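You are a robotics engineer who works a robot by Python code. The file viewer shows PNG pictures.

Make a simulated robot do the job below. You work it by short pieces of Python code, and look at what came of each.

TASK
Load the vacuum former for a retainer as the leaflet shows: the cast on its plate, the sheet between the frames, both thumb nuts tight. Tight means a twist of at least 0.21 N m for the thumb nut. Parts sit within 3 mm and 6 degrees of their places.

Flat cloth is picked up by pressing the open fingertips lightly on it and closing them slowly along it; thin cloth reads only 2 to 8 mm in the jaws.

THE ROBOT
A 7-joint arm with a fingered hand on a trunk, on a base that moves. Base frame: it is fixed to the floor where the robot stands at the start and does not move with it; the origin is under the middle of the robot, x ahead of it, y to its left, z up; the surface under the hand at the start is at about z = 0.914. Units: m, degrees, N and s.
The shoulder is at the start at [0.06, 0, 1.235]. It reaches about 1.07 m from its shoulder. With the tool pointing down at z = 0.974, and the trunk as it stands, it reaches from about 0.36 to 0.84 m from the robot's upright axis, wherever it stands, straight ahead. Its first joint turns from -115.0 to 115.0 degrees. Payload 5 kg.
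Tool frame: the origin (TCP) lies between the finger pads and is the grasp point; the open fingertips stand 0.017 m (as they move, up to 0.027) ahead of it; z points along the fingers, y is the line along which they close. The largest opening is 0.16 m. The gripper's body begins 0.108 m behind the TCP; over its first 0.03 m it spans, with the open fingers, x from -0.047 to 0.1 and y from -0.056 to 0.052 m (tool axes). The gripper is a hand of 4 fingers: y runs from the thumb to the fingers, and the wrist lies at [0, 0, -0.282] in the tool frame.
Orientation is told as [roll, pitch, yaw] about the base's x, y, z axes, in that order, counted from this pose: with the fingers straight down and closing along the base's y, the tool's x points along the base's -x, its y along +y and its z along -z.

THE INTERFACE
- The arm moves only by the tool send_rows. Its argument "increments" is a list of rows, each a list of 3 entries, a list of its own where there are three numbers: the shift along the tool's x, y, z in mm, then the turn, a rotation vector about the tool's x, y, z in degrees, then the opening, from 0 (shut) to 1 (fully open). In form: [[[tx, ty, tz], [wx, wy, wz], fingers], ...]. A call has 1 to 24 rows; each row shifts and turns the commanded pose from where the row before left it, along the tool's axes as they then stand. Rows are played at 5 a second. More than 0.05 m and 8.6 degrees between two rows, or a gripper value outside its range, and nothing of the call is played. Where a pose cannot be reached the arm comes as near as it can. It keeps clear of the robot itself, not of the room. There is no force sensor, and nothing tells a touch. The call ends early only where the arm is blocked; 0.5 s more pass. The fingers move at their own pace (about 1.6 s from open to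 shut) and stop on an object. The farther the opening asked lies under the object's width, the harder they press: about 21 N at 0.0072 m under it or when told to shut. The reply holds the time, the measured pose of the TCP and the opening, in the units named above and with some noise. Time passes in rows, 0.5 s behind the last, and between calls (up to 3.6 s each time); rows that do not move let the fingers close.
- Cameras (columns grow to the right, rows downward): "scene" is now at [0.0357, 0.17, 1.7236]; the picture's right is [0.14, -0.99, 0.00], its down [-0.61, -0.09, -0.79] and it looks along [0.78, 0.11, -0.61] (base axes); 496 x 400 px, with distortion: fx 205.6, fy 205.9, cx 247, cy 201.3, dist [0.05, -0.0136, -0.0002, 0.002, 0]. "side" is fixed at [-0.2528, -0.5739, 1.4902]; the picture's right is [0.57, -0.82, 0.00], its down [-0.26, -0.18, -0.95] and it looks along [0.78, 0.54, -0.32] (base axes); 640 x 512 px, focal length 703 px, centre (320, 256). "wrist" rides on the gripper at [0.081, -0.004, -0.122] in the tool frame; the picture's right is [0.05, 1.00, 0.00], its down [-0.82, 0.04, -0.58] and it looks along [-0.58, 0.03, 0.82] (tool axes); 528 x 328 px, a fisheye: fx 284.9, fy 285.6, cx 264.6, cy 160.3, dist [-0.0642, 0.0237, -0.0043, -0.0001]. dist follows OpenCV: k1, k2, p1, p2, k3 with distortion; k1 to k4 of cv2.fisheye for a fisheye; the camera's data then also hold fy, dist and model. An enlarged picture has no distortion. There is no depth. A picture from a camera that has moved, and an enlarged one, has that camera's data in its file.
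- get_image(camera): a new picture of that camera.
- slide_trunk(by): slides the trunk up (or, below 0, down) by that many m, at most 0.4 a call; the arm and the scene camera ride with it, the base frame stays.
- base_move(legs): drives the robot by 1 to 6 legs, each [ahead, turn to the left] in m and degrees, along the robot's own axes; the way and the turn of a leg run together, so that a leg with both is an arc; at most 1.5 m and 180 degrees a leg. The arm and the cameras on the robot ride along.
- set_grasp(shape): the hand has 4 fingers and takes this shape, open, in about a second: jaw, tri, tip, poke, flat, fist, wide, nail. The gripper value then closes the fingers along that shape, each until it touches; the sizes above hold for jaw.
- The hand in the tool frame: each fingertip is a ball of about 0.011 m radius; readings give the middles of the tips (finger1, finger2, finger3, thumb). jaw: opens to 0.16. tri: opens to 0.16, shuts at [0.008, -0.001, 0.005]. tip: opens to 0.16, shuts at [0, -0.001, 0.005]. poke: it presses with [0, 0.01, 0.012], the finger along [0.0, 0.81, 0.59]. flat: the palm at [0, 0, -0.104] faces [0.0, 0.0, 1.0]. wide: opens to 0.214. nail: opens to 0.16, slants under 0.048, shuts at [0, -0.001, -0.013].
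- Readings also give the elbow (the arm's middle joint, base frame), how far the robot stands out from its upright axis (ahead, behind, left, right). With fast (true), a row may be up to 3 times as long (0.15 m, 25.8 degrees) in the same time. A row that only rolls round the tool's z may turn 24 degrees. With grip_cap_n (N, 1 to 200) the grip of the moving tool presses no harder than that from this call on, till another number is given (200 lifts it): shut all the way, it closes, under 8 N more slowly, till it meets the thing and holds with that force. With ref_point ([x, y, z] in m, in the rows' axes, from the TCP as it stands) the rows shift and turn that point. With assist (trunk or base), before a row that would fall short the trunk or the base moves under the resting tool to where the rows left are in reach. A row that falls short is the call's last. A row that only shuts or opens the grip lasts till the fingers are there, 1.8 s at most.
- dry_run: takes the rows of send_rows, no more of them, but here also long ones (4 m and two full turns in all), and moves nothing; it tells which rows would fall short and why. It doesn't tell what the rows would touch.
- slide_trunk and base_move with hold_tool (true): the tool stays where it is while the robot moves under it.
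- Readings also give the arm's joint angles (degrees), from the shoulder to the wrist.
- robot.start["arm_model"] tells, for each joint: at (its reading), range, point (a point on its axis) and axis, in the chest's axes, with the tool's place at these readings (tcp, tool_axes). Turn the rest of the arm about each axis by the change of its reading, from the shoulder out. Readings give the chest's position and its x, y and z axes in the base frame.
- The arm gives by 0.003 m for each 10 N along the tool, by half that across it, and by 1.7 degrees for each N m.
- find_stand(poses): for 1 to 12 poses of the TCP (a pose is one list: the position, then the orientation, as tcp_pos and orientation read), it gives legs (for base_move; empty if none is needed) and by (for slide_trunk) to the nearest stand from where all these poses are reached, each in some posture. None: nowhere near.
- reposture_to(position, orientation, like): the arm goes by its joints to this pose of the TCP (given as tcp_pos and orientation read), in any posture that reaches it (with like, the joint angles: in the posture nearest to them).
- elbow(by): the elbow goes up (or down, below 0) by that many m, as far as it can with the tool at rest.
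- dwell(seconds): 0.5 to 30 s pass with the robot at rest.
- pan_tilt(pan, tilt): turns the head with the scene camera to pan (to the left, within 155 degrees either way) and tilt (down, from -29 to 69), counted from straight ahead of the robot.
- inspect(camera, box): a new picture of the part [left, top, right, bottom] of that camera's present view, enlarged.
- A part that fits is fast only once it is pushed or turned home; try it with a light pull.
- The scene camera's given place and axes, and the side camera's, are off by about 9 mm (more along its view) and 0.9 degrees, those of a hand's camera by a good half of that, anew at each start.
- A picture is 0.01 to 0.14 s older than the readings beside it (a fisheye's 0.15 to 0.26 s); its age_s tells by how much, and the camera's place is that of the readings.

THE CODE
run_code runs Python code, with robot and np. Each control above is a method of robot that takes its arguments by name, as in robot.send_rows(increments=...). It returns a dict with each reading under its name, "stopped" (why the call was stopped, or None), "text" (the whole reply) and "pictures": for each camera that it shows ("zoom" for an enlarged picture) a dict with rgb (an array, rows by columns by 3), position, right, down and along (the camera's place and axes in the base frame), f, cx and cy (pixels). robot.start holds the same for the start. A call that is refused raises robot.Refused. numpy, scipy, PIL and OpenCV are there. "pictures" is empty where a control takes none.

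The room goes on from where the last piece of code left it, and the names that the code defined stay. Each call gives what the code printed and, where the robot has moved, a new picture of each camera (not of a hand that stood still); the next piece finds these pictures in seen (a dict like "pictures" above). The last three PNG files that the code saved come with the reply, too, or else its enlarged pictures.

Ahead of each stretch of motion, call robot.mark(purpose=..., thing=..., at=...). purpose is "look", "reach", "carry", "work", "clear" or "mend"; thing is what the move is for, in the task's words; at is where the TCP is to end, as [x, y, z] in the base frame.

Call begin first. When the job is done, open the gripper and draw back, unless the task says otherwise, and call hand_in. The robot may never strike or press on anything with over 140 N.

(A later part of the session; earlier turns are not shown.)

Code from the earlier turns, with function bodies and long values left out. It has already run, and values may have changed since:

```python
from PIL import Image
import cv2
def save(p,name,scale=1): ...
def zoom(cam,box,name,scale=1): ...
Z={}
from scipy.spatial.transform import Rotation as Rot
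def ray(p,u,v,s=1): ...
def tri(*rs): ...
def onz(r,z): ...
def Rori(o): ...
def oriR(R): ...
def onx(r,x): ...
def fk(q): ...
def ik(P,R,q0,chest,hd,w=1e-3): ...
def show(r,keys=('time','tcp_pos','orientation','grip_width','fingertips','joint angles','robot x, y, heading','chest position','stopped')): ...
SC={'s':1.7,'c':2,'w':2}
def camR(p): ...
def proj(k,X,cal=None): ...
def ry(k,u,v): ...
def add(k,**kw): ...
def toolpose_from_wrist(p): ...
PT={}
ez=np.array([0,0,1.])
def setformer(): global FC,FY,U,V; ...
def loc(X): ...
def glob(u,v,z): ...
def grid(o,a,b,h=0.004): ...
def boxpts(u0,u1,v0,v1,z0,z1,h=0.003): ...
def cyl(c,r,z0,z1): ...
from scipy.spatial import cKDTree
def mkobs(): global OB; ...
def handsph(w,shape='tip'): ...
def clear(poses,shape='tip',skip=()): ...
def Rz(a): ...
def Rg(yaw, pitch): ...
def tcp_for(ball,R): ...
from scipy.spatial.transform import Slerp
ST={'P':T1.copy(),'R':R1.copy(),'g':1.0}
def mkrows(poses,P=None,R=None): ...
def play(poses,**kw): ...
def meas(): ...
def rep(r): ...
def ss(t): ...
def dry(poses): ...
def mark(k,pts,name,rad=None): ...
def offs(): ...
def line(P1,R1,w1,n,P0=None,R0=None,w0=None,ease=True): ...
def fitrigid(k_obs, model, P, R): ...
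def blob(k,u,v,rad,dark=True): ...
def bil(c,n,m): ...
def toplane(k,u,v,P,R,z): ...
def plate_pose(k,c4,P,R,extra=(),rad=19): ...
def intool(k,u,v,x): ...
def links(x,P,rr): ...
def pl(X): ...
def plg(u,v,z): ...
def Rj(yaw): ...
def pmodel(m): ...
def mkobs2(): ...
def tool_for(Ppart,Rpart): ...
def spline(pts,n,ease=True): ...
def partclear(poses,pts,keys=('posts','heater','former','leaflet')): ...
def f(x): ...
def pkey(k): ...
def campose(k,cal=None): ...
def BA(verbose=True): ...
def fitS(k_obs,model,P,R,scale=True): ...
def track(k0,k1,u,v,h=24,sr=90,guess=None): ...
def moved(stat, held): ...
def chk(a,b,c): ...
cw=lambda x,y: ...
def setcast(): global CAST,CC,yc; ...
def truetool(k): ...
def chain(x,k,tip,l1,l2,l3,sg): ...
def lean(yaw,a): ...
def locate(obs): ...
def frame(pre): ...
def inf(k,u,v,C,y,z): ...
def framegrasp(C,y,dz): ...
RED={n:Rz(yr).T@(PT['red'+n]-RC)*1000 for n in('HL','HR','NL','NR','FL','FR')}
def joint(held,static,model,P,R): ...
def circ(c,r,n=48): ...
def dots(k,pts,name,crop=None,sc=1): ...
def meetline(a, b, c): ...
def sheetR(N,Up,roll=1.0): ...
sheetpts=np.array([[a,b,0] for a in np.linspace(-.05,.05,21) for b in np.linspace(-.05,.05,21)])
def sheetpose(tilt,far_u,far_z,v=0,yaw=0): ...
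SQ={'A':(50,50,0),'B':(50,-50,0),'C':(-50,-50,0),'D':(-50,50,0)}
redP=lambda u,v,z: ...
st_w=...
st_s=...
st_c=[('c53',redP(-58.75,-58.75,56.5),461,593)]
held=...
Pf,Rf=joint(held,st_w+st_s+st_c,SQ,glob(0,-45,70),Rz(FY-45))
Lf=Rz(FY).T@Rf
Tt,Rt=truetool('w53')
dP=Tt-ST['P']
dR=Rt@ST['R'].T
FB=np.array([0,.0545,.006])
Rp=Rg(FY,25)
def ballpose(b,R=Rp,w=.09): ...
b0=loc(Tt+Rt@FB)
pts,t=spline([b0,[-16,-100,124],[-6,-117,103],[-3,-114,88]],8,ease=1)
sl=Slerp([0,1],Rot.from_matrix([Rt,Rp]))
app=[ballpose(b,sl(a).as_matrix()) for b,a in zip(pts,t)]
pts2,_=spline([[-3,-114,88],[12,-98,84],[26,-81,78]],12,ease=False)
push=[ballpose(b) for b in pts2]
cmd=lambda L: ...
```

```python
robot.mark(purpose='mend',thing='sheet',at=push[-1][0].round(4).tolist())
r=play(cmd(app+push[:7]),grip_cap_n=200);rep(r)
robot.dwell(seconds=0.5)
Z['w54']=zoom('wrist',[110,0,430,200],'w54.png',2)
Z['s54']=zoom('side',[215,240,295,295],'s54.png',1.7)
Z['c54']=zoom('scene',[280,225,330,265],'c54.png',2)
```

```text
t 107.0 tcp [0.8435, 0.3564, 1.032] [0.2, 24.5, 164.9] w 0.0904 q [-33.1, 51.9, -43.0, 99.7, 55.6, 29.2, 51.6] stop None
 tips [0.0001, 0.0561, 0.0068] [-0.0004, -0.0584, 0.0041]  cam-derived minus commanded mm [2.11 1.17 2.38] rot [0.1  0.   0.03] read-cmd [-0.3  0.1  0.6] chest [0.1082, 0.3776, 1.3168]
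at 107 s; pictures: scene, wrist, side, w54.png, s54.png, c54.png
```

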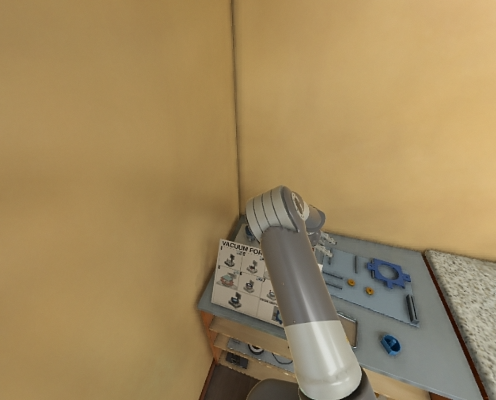

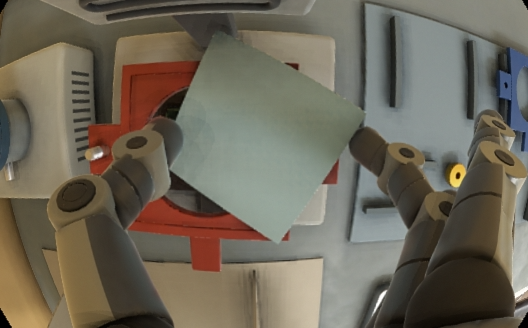

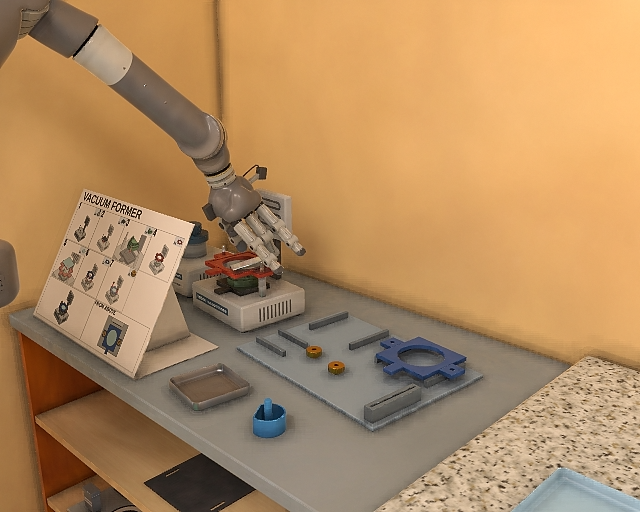

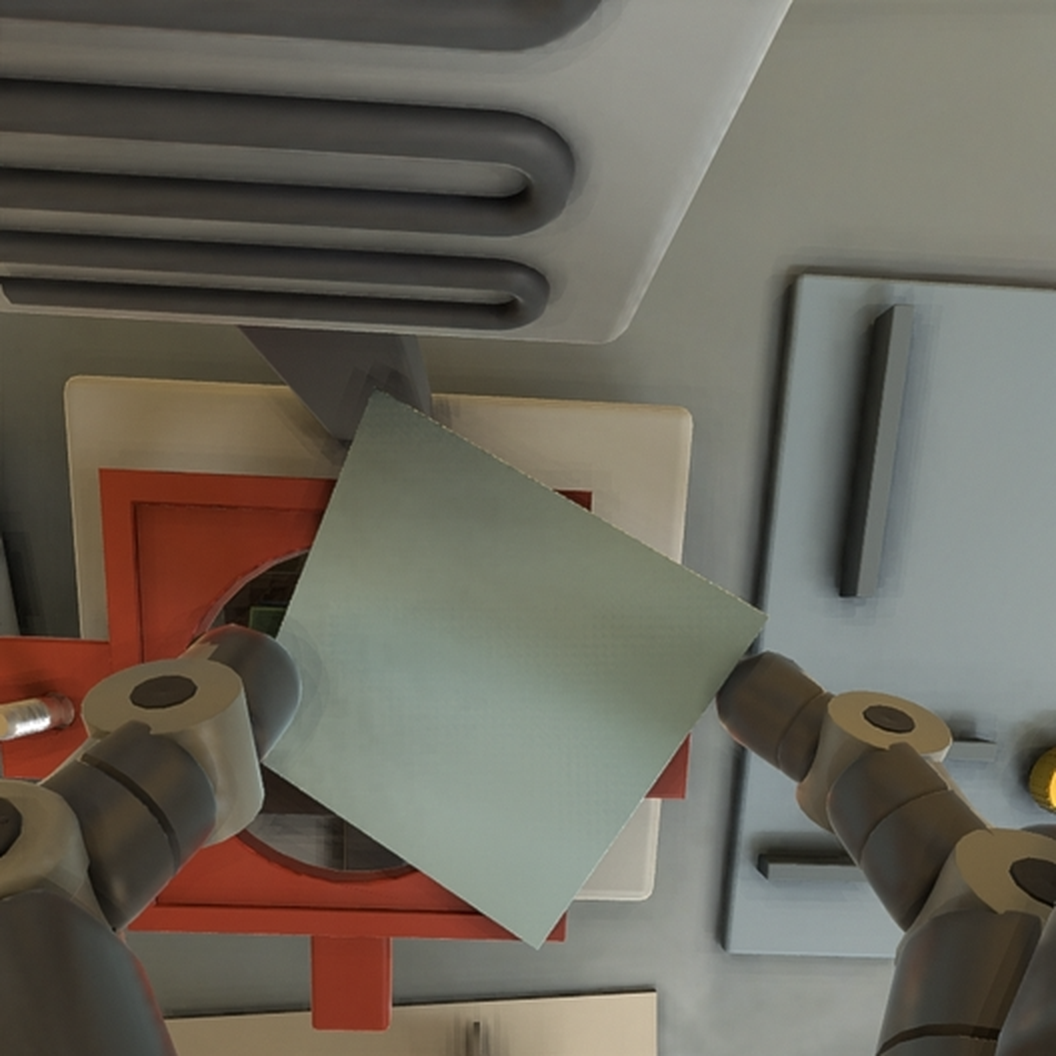

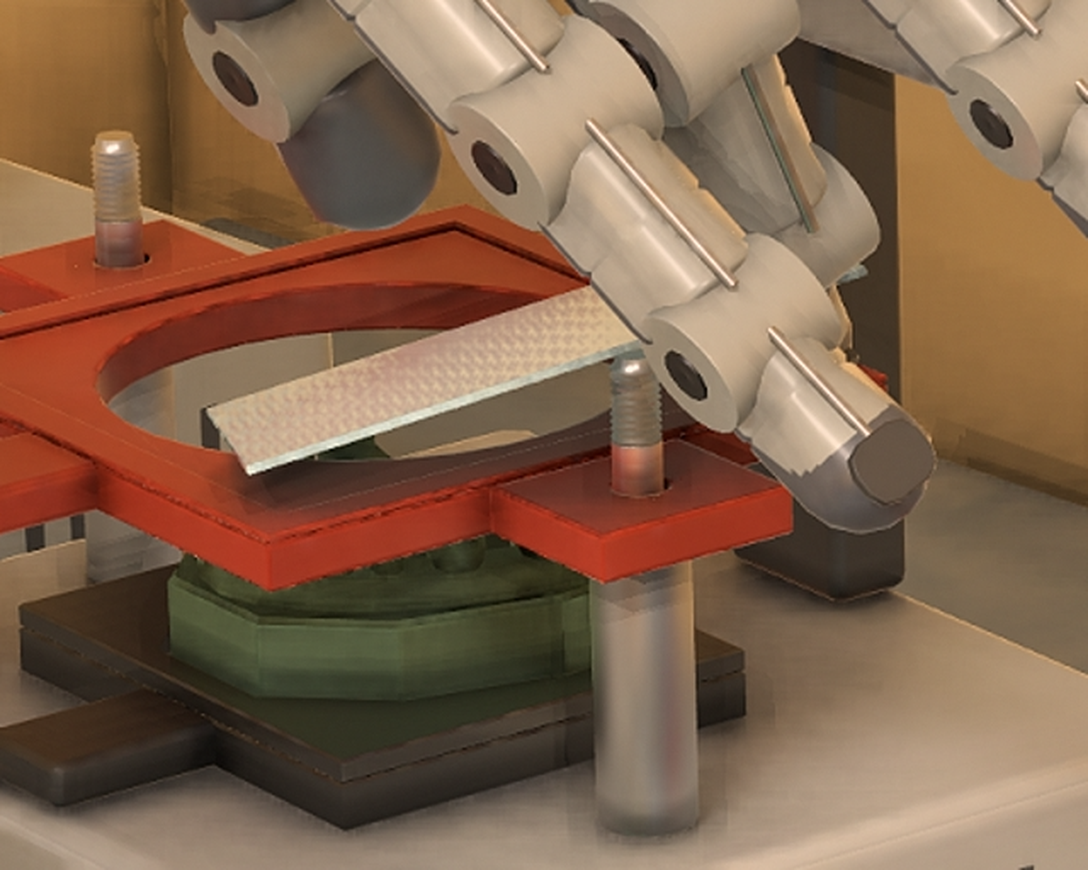

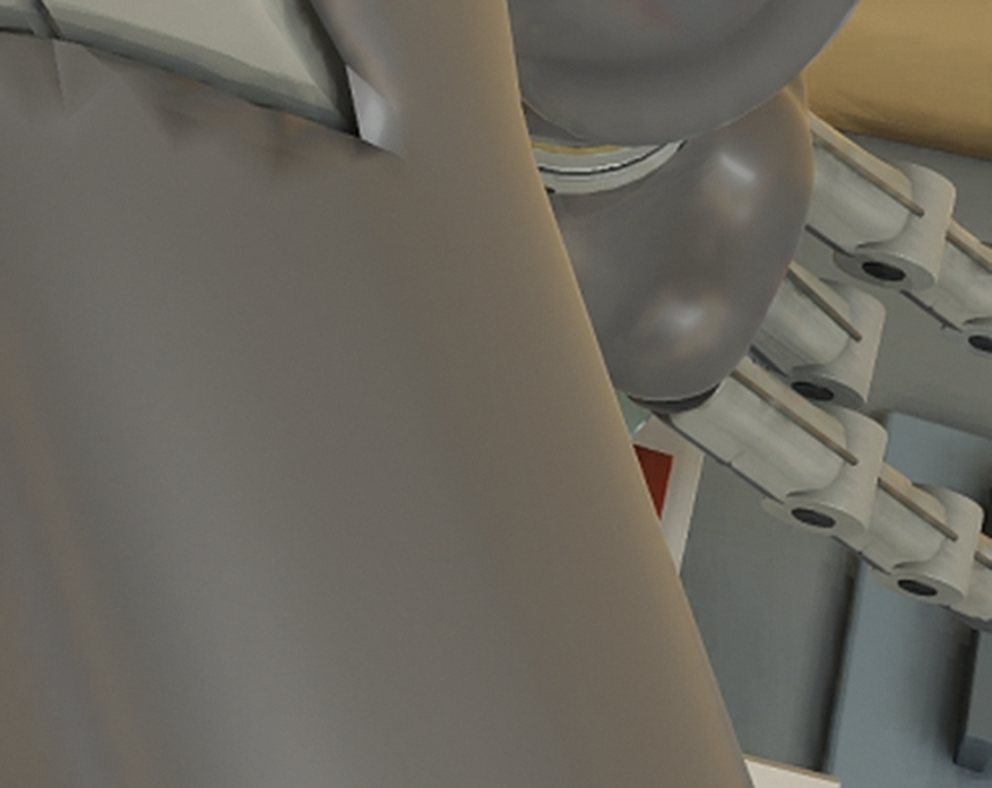

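```python
st_w=[('w54',redP(58.75,58.75,56.5),100,468),('w54',redP(58.75,-58.75,56.5),592,491),('w54',redP(-58.75,-58.75,56.5),565,941)]
st_s=[('s54','postL',114,134),('s54',redP(58.75,58.75,56.5),466,205),('s54',redP(-58.75,-58.75,56.5),268,541)]
held=[('w54','A',376,389),('w54','B',768,618),('w54','C',539,950),('s54','C',248,471),('s54','D',207,407)]
Pf,Rf=joint(held,st_w+st_s,SQ,Pf,Rf)
for n in 'ABCD': print(n,loc(Pf+Rf@np.array(SQ[n])/1000).round(1))
print('post tip in sheet frame',Rf.T@(PT['postR']-Pf)*1000)
Tt,Rt=truetool('w54');print('ball',loc(Tt+Rt@FB),Rf.T@(Tt+Rt@FB-Pf)*1000,'dP',(Tt-ST['P'])*1000)
```

```text
res [('w54', 'A', [0.3, -0.8]), ('w54', 'B', [1.6, -1.1]), ('w54', 'C', [-0.4, -0.3]), ('s54', 'C', [-1.0, 0.2]), ('s54', 'D', [-1.7, 0.4]), ('w54', '', [0.0, 1.3]), ('w54', '', [-0.6, 1.5]), ('w54', '', [-0.9, -0.1]), ('s54', 'postL', [0.5, 2.6]), ('s54', '', [1.3, 1.2]), ('s54', '', [0.3, -2.0])]
part [ 10.55 -29.71  64.94] [-13.36 -13.01 -25.67] cam corr [ 0.4 -0.2  0.4 -0.8  0.3 -1. ]
A [77.9 -8.1 64.9]
B [ 31.  -93.5  87.5]
C [-56.8 -51.3  64.9]
D [-9.9 34.1 42.4]
post tip in sheet frame [ 12.1523 -45.4559  -0.7299]
ball [ 13.8909 -94.7237  83.5675] [ 34.5712 -58.1742  -2.3776] dP [2.0284 0.9302 1.9338]
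at 107 s; pictures: none, as the robot has not moved
```

```python
dP=Tt-ST['P'];dR=Rt@ST['R'].T
b0=loc(Tt+Rt@FB);b1=b0+np.array([12.2,8.4,-1.8])
push2=[ballpose(b0+(b1-b0)*i/5,Rt) for i in range(1,6)]
print(clear(push2,'tip',skip=('sheet',)))
r=play(cmd(push2));rep(r)
robot.dwell(seconds=0.5)
Z['w55']=zoom('wrist',[110,0,430,200],'w55.png',2)
Z['s55']=zoom('side',[215,240,295,295],'s55.png',1.7)
```

```text
{'leaflet': (np.float64(95.6), 0, (-26, 31, -145)), 'heater': (np.float64(27.6), 4, (86, -4, -128)), 'posts': (np.float64(11.4), 0, (0, 55, 6)), 'former': (np.float64(70.8), 4, (0, 55, 6))}
t 108.9 tcp [0.8565, 0.3608, 1.0302] [0.2, 24.5, 164.9] w 0.0904 q [-33.2, 53.9, -43.8, 96.6, 54.1, 31.1, 53.6] stop None
 tips [0.0001, 0.0561, 0.0068] [-0.0004, -0.0584, 0.0041]  cam-derived minus commanded mm [1.48 0.32 3.31] rot [0.06 0.07 0.09] read-cmd [-1.3 -0.5  0.6] chest [0.1082, 0.3777, 1.3168]
at 109 s; pictures: scene, wrist, side, w55.png, s55.png
```

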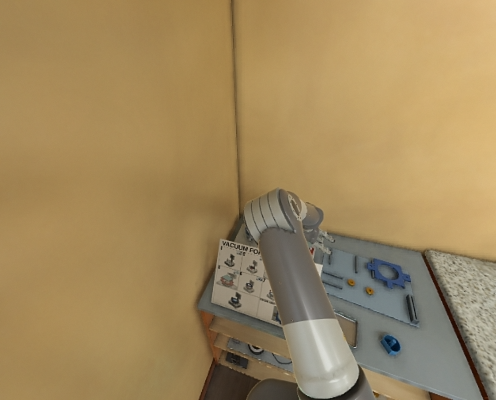

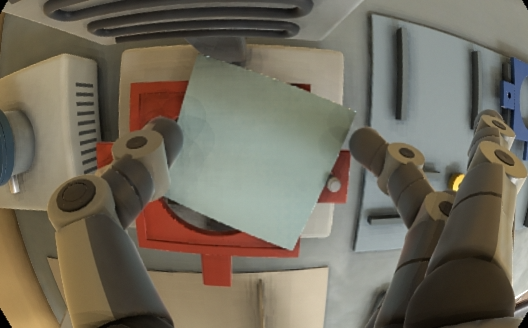

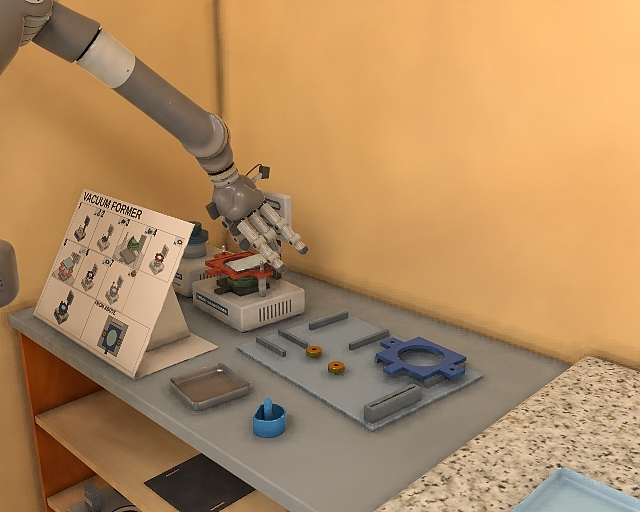

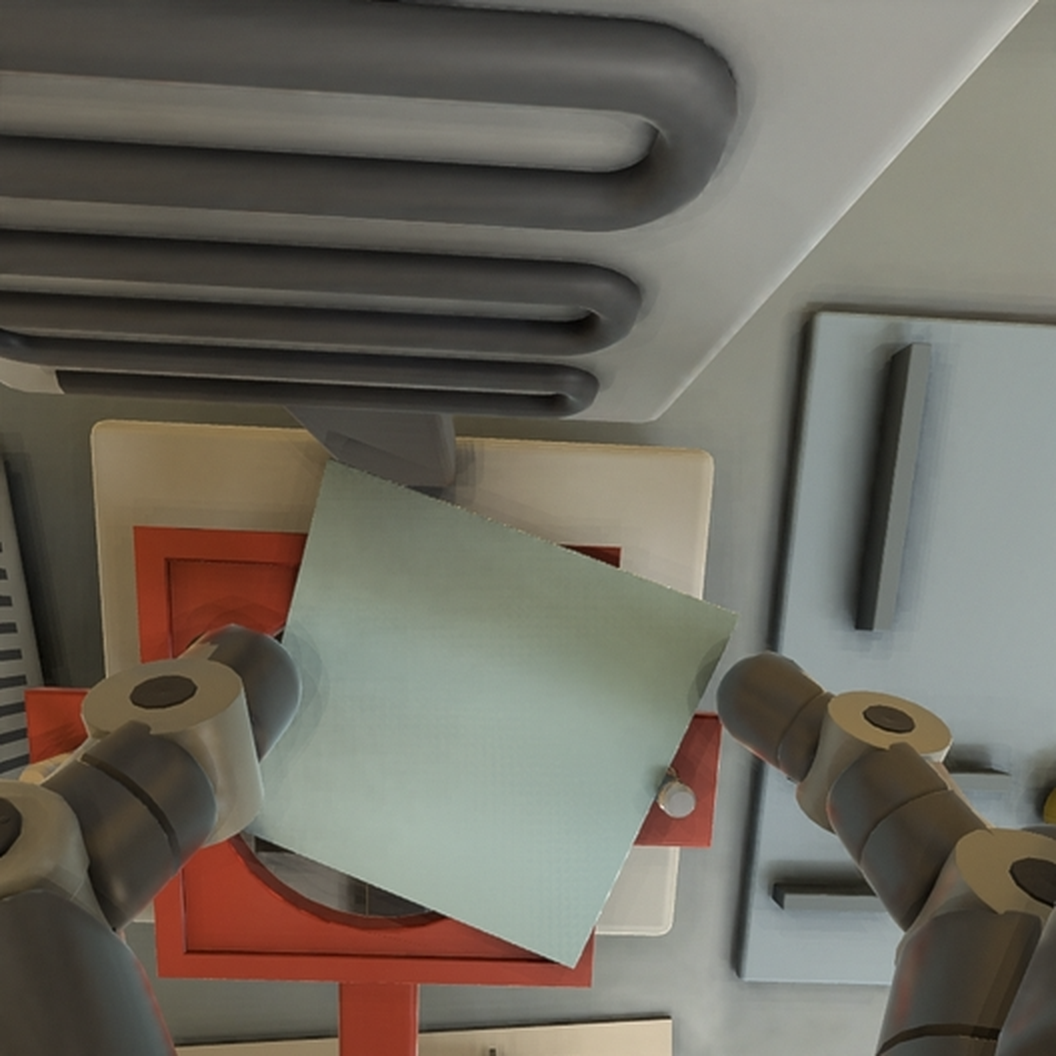

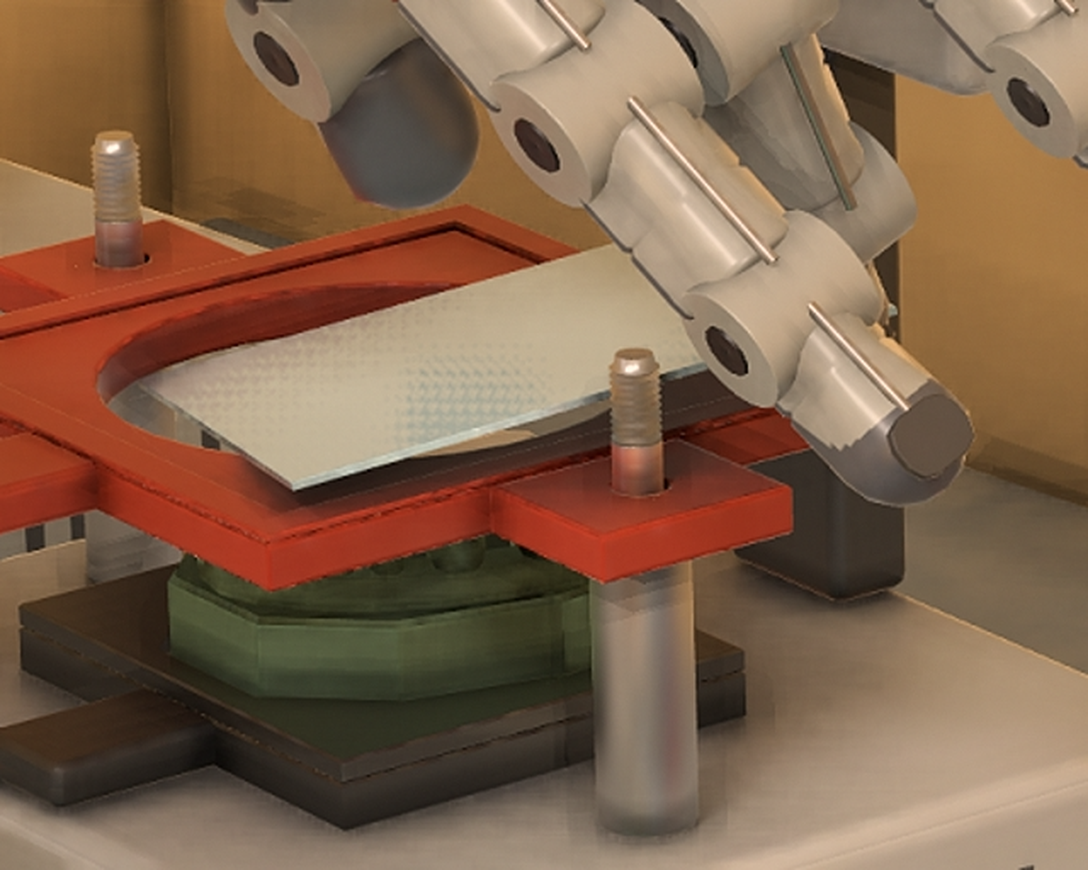

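```python
st_w=[('w55',redP(58.75,58.75,56.5),134,526),('w55',redP(58.75,-58.75,56.5),621,547),('w55',redP(-58.75,-58.75,56.5),591,987),('w55',redP(-58.75,58.75,56.5),159,976),('w55','postR',679,801)]
st_s=[('s55','postL',114,134),('s55',redP(58.75,58.75,56.5),466,205),('s55',redP(-58.75,-58.75,56.5),268,541)]
held=[('w55','A',328,459),('w55','B',737,615),('w55','C',573,968),('s55','C',294,487),('s55','D',133,384)]
Pf,Rf=joint(held,st_w+st_s,SQ,Pf,Rf)
for n in 'ABCD': print(n,loc(Pf+Rf@np.array(SQ[n])/1000).round(1))
print('post tip in sheet frame',Rf.T@(PT['postR']-Pf)*1000)
Tt,Rt=truetool('w55');print('ball',loc(Tt+Rt@FB),Rf.T@(Tt+Rt@FB-Pf)*1000,'dP',(Tt-ST['P'])*1000)
Z['s55b']=zoom('side',[218,256,248,278],'s55b.png',1.7)
Z['w55b']=zoom('wrist',[150,120,300,260],'w55b.png',2)
```

```text
res [('w55', 'A', [-0.4, 0.7]), ('w55', 'B', [0.1, -1.2]), ('w55', 'C', [0.7, -0.1]), ('s55', 'C', [-2.9, 0.2]), ('s55', 'D', [1.3, -0.2]), ('w55', '', [0.4, -0.4]), ('w55', '', [-1.0, 0.4]), ('w55', '', [-1.3, -1.3]), ('w55', '', [-0.5, -0.3]), ('w55', 'postR', [3.3, 3.6]), ('s55', 'postL', [0.5, 2.6]), ('s55', '', [1.3, 1.2]), ('s55', '', [0.3, -2.0])]
part [ 12.47 -21.16  61.47] [ -8.46  -8.36 -17.17] cam corr [ 0.1 -0.7  0.3  1.1 -0.3  0.1]
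A [75.4 11.2 61.5]
B [ 44.1 -82.7  76. ]
C [-50.4 -53.5  61.5]
D [-19.2  40.4  46.9]
post tip in sheet frame [  5.9019 -55.6904   6.9351]
ball [ 26.5305 -86.9525  82.742 ] [ 35.5966 -60.4649   7.4601] dP [2.2814 0.2136 2.8736]
at 109 s; pictures: s55b.png, w55b.png
```

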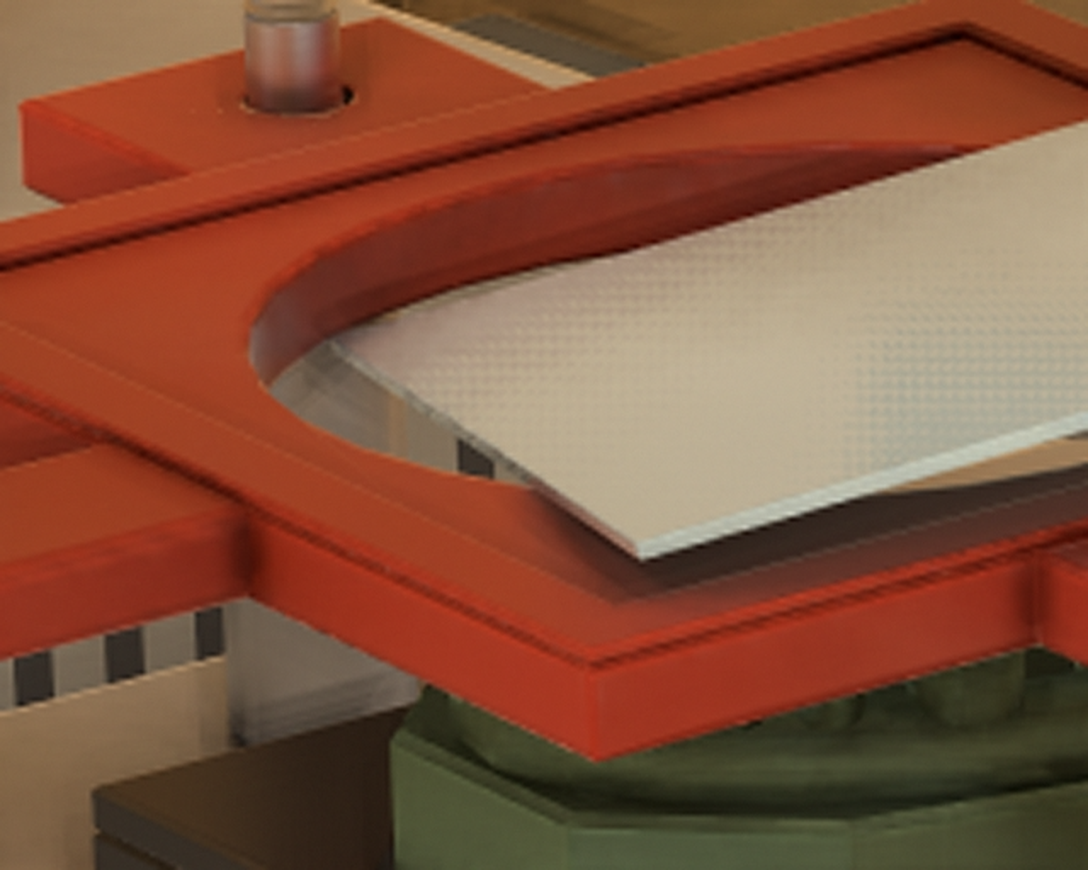

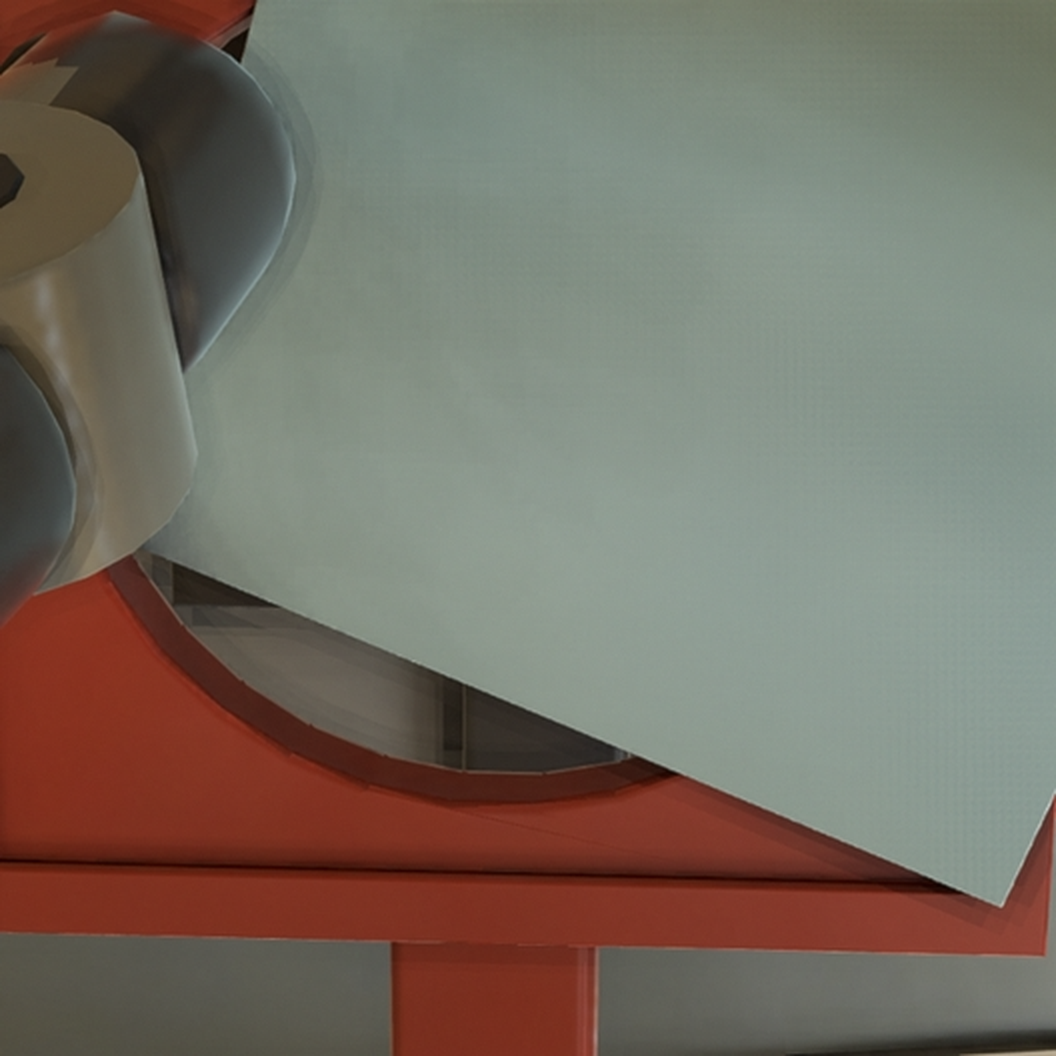

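```python
T5,R5=truetool('w50')
def axes_on(k,c,name,crop,sc=3):
    s=SC[k[0]]*sc;im=cv2.resize(Z[k]['rgb'],None,fx=s,fy=s,interpolation=cv2.INTER_CUBIC)
    for j,col in enumerate([(255,0,0),(0,255,0),(0,128,255)]):
        for d in np.arange(0,.0151,.005):
            q=proj(k,c+R5[:,j]*d)*sc-.5;cv2.circle(im,tuple(np.round(q).astype(int)),3,col,-1)
    return im[int(crop[1]*sc):int(crop[3]*sc),int(crop[0]*sc):int(crop[2]*sc)]
th=T5+R5@np.array([0,-.0707,.0042]);fi=T5+R5@np.array([0,.0691,.0061])
a=axes_on('s50',th,'',[150,560,390,800],2);b=axes_on('s50',fi,'',[750,300,990,540],2);c=axes_on('c50',th,'',[500,560,660,720],3);d=axes_on('w50',fi,'',[740,620,900,780],3)
Image.fromarray(np.vstack([np.hstack([a,b]),np.hstack([c,d])])).save('a.png')
Z['s55c']=zoom('side',[268,258,292,278],'s55c.png',1.7)
```

```text
at 109 s; pictures: a.png, s55c.png
```

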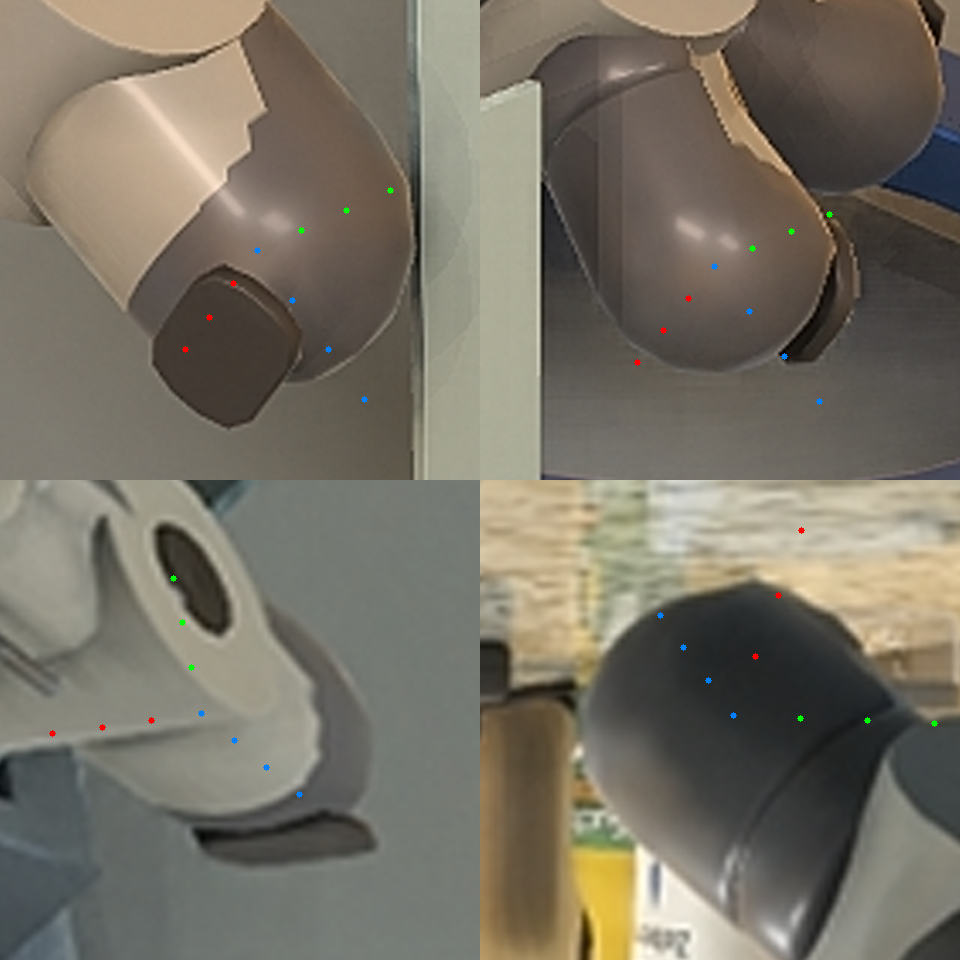

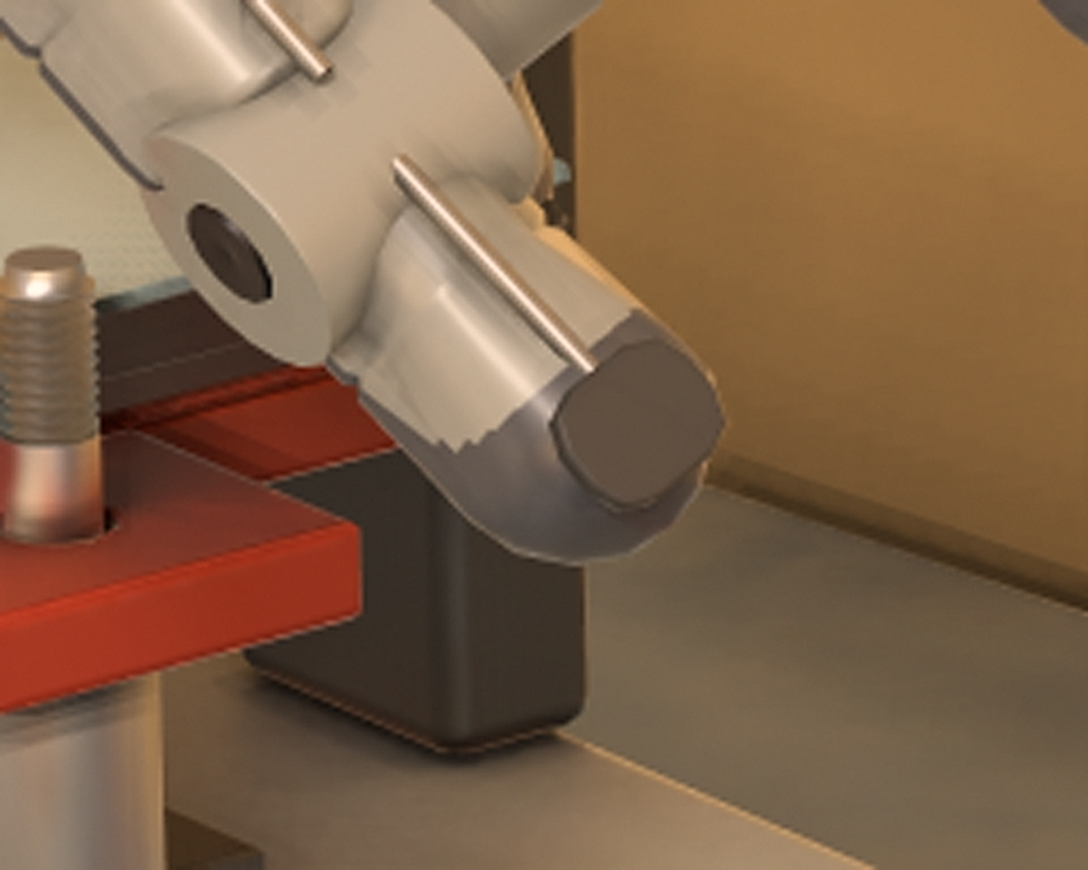

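```python
dP=np.array([.0022,.0004,.0022]);dR=Rt@ST['R'].T;print(Rot.from_matrix(dR).as_rotvec(degrees=True))
TB=np.array([-.0004,-.0584,.0041])
Rp=Rz(FY)@Rot.from_euler('x',4,degrees=True).as_matrix()@Rz(-FY)@Rg(FY,19)
def thumbpose(b,R=Rp,w=.09): return (glob(*b)-R@TB,R,w)
Tn=ST['P']+dP;b0=loc(Tn+Rt@TB);print(b0)
pts,t=spline([b0,[8,5,80],[1.5,-1.8,74],[1.1,-2.2,68.5]],7,ease=1)
sl=Slerp([0,1],Rot.from_matrix([Rt,Rp]))
app=[thumbpose(b,sl(min(1,a*1.3)).as_matrix()) for b,a in zip(pts,t)]
for P,R,w in app: print(loc(P+R@TB).round(1),loc(P+R@FB).round(1))
OB['sheet']=cKDTree(Pf+sheetpts@Rf.T)
print(clear(app,'tip'))
drag=[app[-1]]+[thumbpose(np.array([1.1,-2.2,68.5])+np.array([.9,-.43,0])*d) for d in (1.5,3,4.5)]
print(max(np.linalg.norm(r_[0]) for r_ in mkrows(cmd(app+drag))))
```

```text
[ 0.0605 -0.0221  0.0913]
[25.0954 26.1059 83.5252]
[22.6 22.8 83.4] [ 23.9 -90.1  81.1]
[18.6 17.6 83. ] [ 19.9 -95.2  79.1]
[13.8 11.7 81.9] [  15.  -101.1   76.2]
[ 8.7  5.8 80.3] [   9.9 -106.8   72.6]
[ 3.4  0.1 77.1] [   4.4 -112.4   67.5]
[ 1.3 -2.  72.6] [   2.3 -114.5   63. ]
[ 1.1 -2.2 68.5] [   2.1 -114.7   59. ]
{'leaflet': (np.float64(88.7), 6, (-26, 31, -145)), 'heater': (np.float64(21.9), 6, (86, -4, -128)), 'posts': (np.float64(14.5), 0, (0, 55, 6)), 'former': (np.float64(49.4), 6, (0, 55, 6)), 'sheet': (np.float64(-0.1), 6, (0, -57, 4))}
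8.782599045840588
at 109 s; pictures: none, as the robot has not moved
```

```python
robot.mark(purpose='mend',thing='sheet',at=drag[-1][0].round(4).tolist())
r=play(cmd(app));rep(r)
robot.dwell(seconds=0.5)
Z['w56']=zoom('wrist',[110,60,430,260],'w56.png',2)
Z['s56']=zoom('side',[215,240,295,295],'s56.png',1.7)
```

```text
t 111.2 tcp [0.8271, 0.3401, 1.0119] [-4.6, 19.1, 163.1] w 0.0904 q [-25.8, 51.7, -38.8, 98.9, 55.1, 35.2, 45.9] stop None
 tips [0.0001, 0.0561, 0.0068] [-0.0004, -0.0584, 0.0041]  cam-derived minus commanded mm [0.4  0.09 2.39] rot [ 0.52 -0.23 -0.13] read-cmd [-0.4  0.1  1.3] chest [0.1081, 0.3778, 1.3169]
at 112 s; pictures: scene, wrist, side, w56.png, s56.png
```

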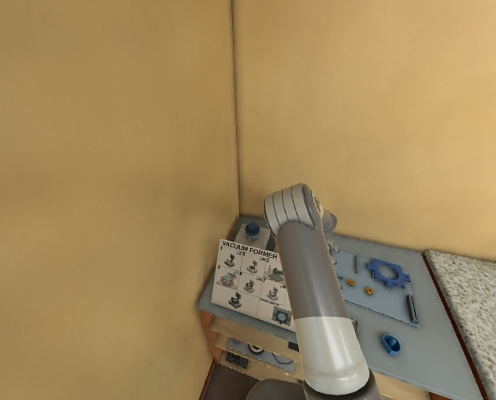

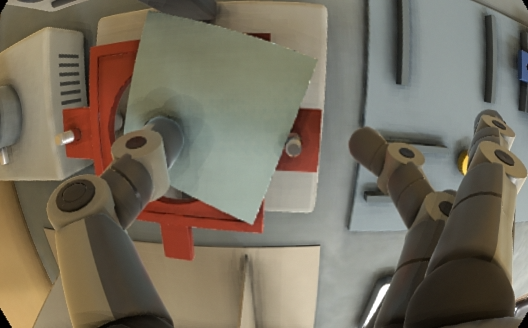

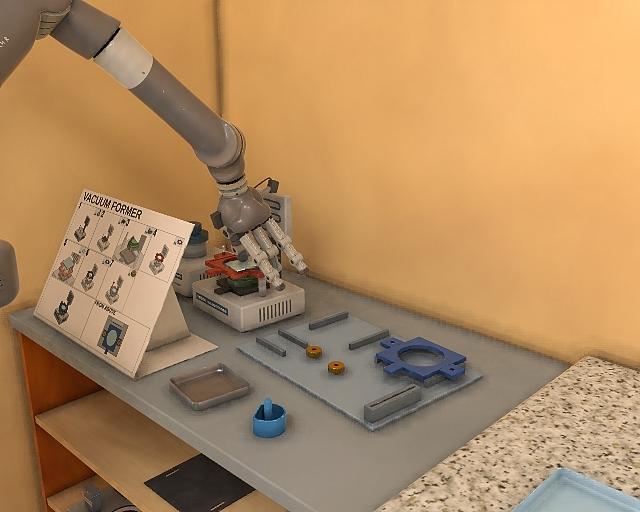

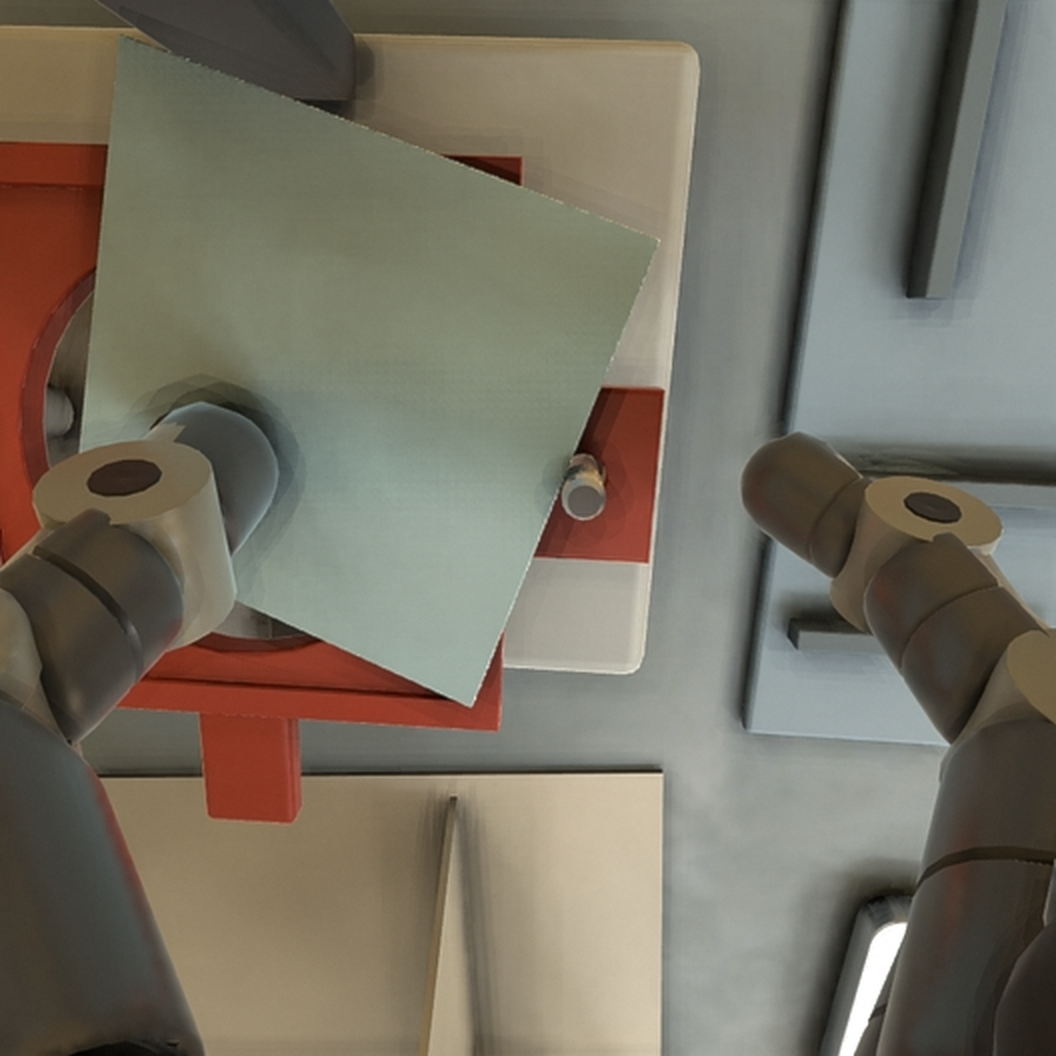

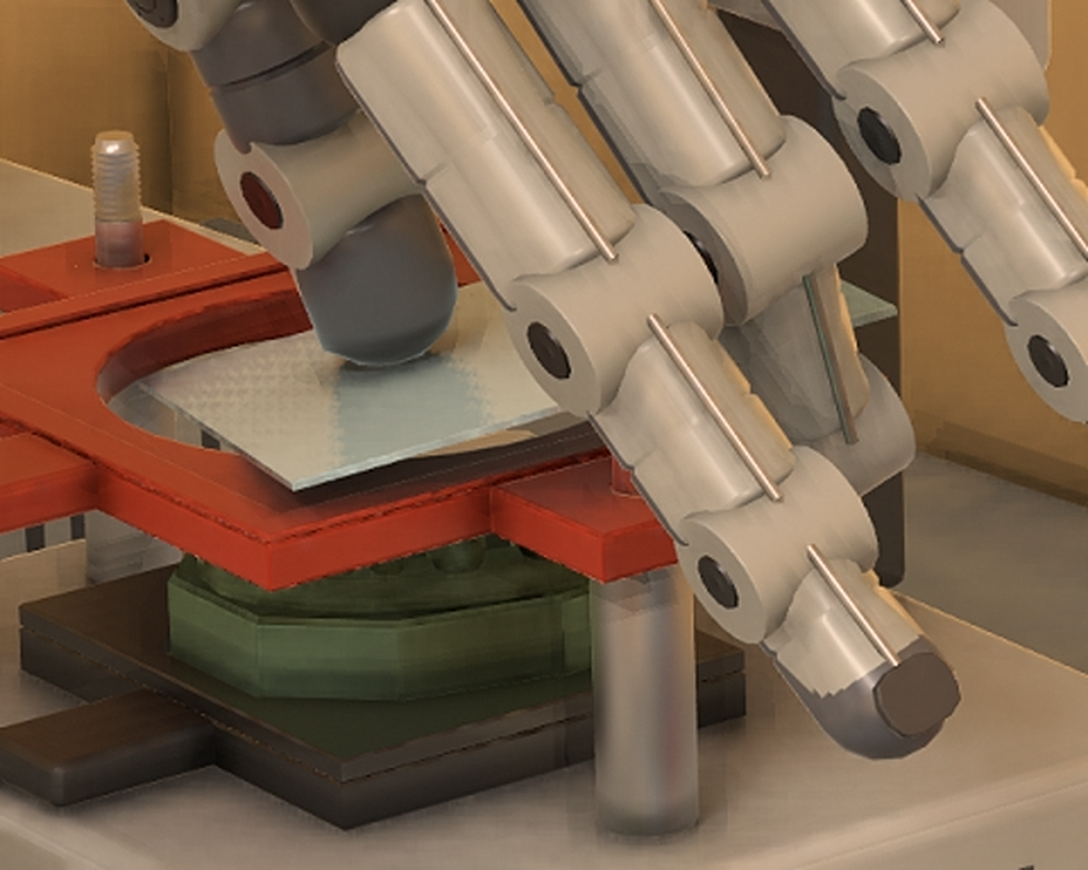

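```python
locate([('w56',redP(58.75,-58.75,56.5),522,157),('w56',redP(-58.75,-58.75,56.5),499,730),('w56',Pf+Rf@np.array([.05,.05,0]),120,36),('w56',Pf+Rf@np.array([.05,-.05,0]),660,240),('w56',Pf+Rf@np.array([-.05,-.05,0]),473,707),('w56','postR',587,501)])
Tt,Rt=truetool('w56');b=Tt+Rt@TB;print(loc(b),Rf.T@(b-Pf)*1000,'dP',(Tt-ST['P'])*1000,Rot.from_matrix(Rt@ST['R'].T).as_rotvec(degrees=True))
Z['s56b']=zoom('side',[230,250,258,272],'s56b.png',1.7);mark('s56b',[b],'a.png',rad=.0125)
```

```text
locate [-2.  -1.6 -0.5 -1.5  4.4  1.6] [-0.6 -0.9 -0.3 -0.4  1.   0.3 -0.4 -0.9 -0.1  0.4  0.2  1.5]
[ 1.085  -1.7688 69.0021] [-15.3281  13.5532  11.9922] dP [2.0417 0.8958 2.4126] [ 0.3364 -0.088  -0.1702]
at 112 s; pictures: s56b.png, a.png
```

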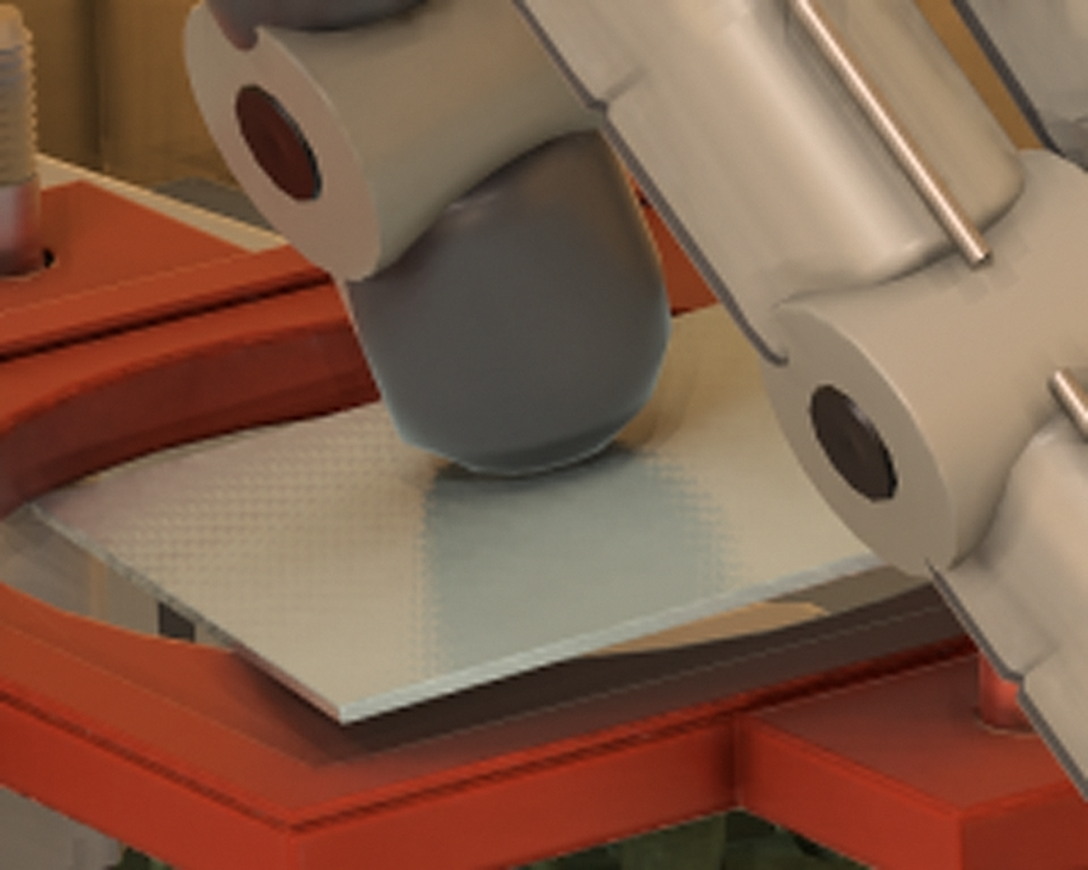

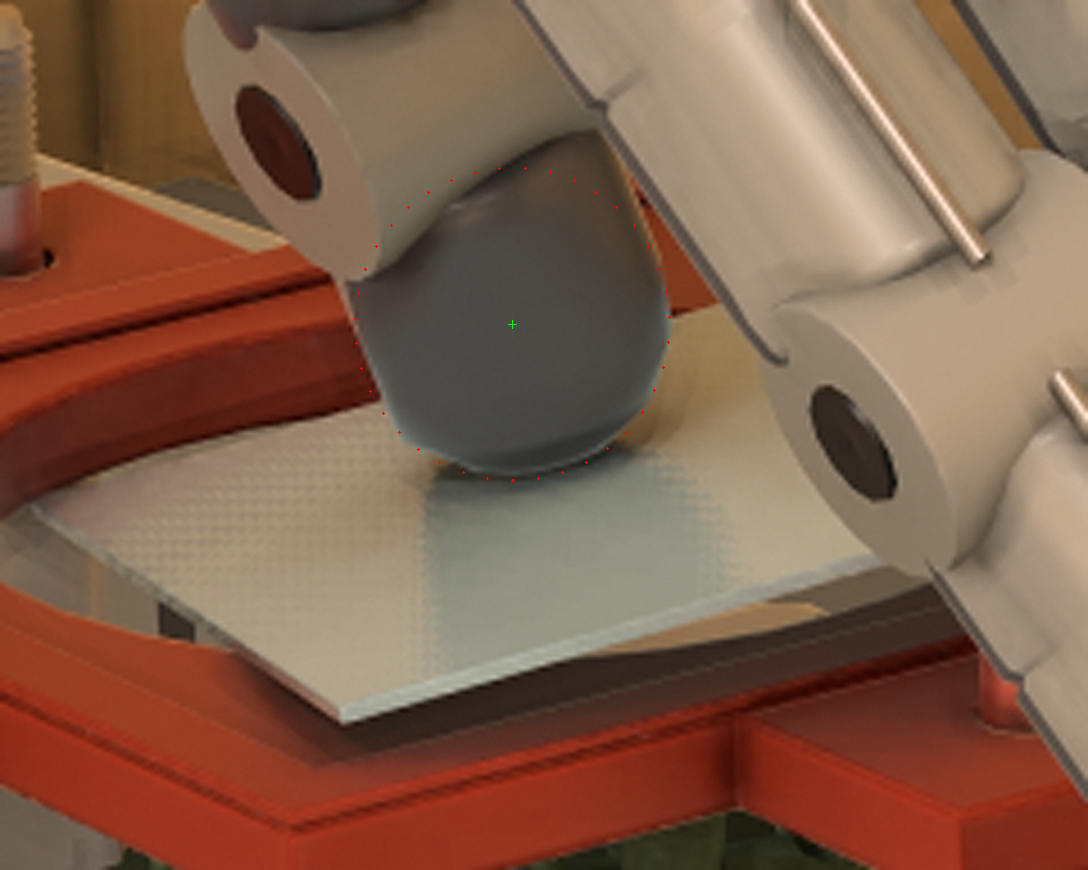

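```python
P1=ST['P']-.0013*ez;dv=(.9*U-.43*V)/1000
r=play([(P1,ST['R'],.09),(P1,ST['R'],.09)]+[(P1+dv*d,ST['R'],.09) for d in (1.5,3,4.5)]);rep(r)
robot.dwell(seconds=0.5)
Z['w57']=zoom('wrist',[110,40,430,240],'w57.png',2)
Z['s57']=zoom('side',[215,240,295,295],'s57.png',1.7)
```

```text
t 113.0 tcp [0.8299, 0.3387, 1.0105] [-4.9, 18.9, 163.1] w 0.0904 q [-25.1, 52.0, -38.6, 98.2, 54.9, 35.7, 45.6] stop None
 tips [0.0001, 0.0561, 0.0068] [-0.0004, -0.0584, 0.0041]  cam-derived minus commanded mm [1.44 1.29 3.55] rot [ 0.78 -0.26 -0.01] read-cmd [-1.   1.6  1.2] chest [0.108, 0.3777, 1.3168]
at 114 s; pictures: scene, wrist, side, w57.png, s57.png
```

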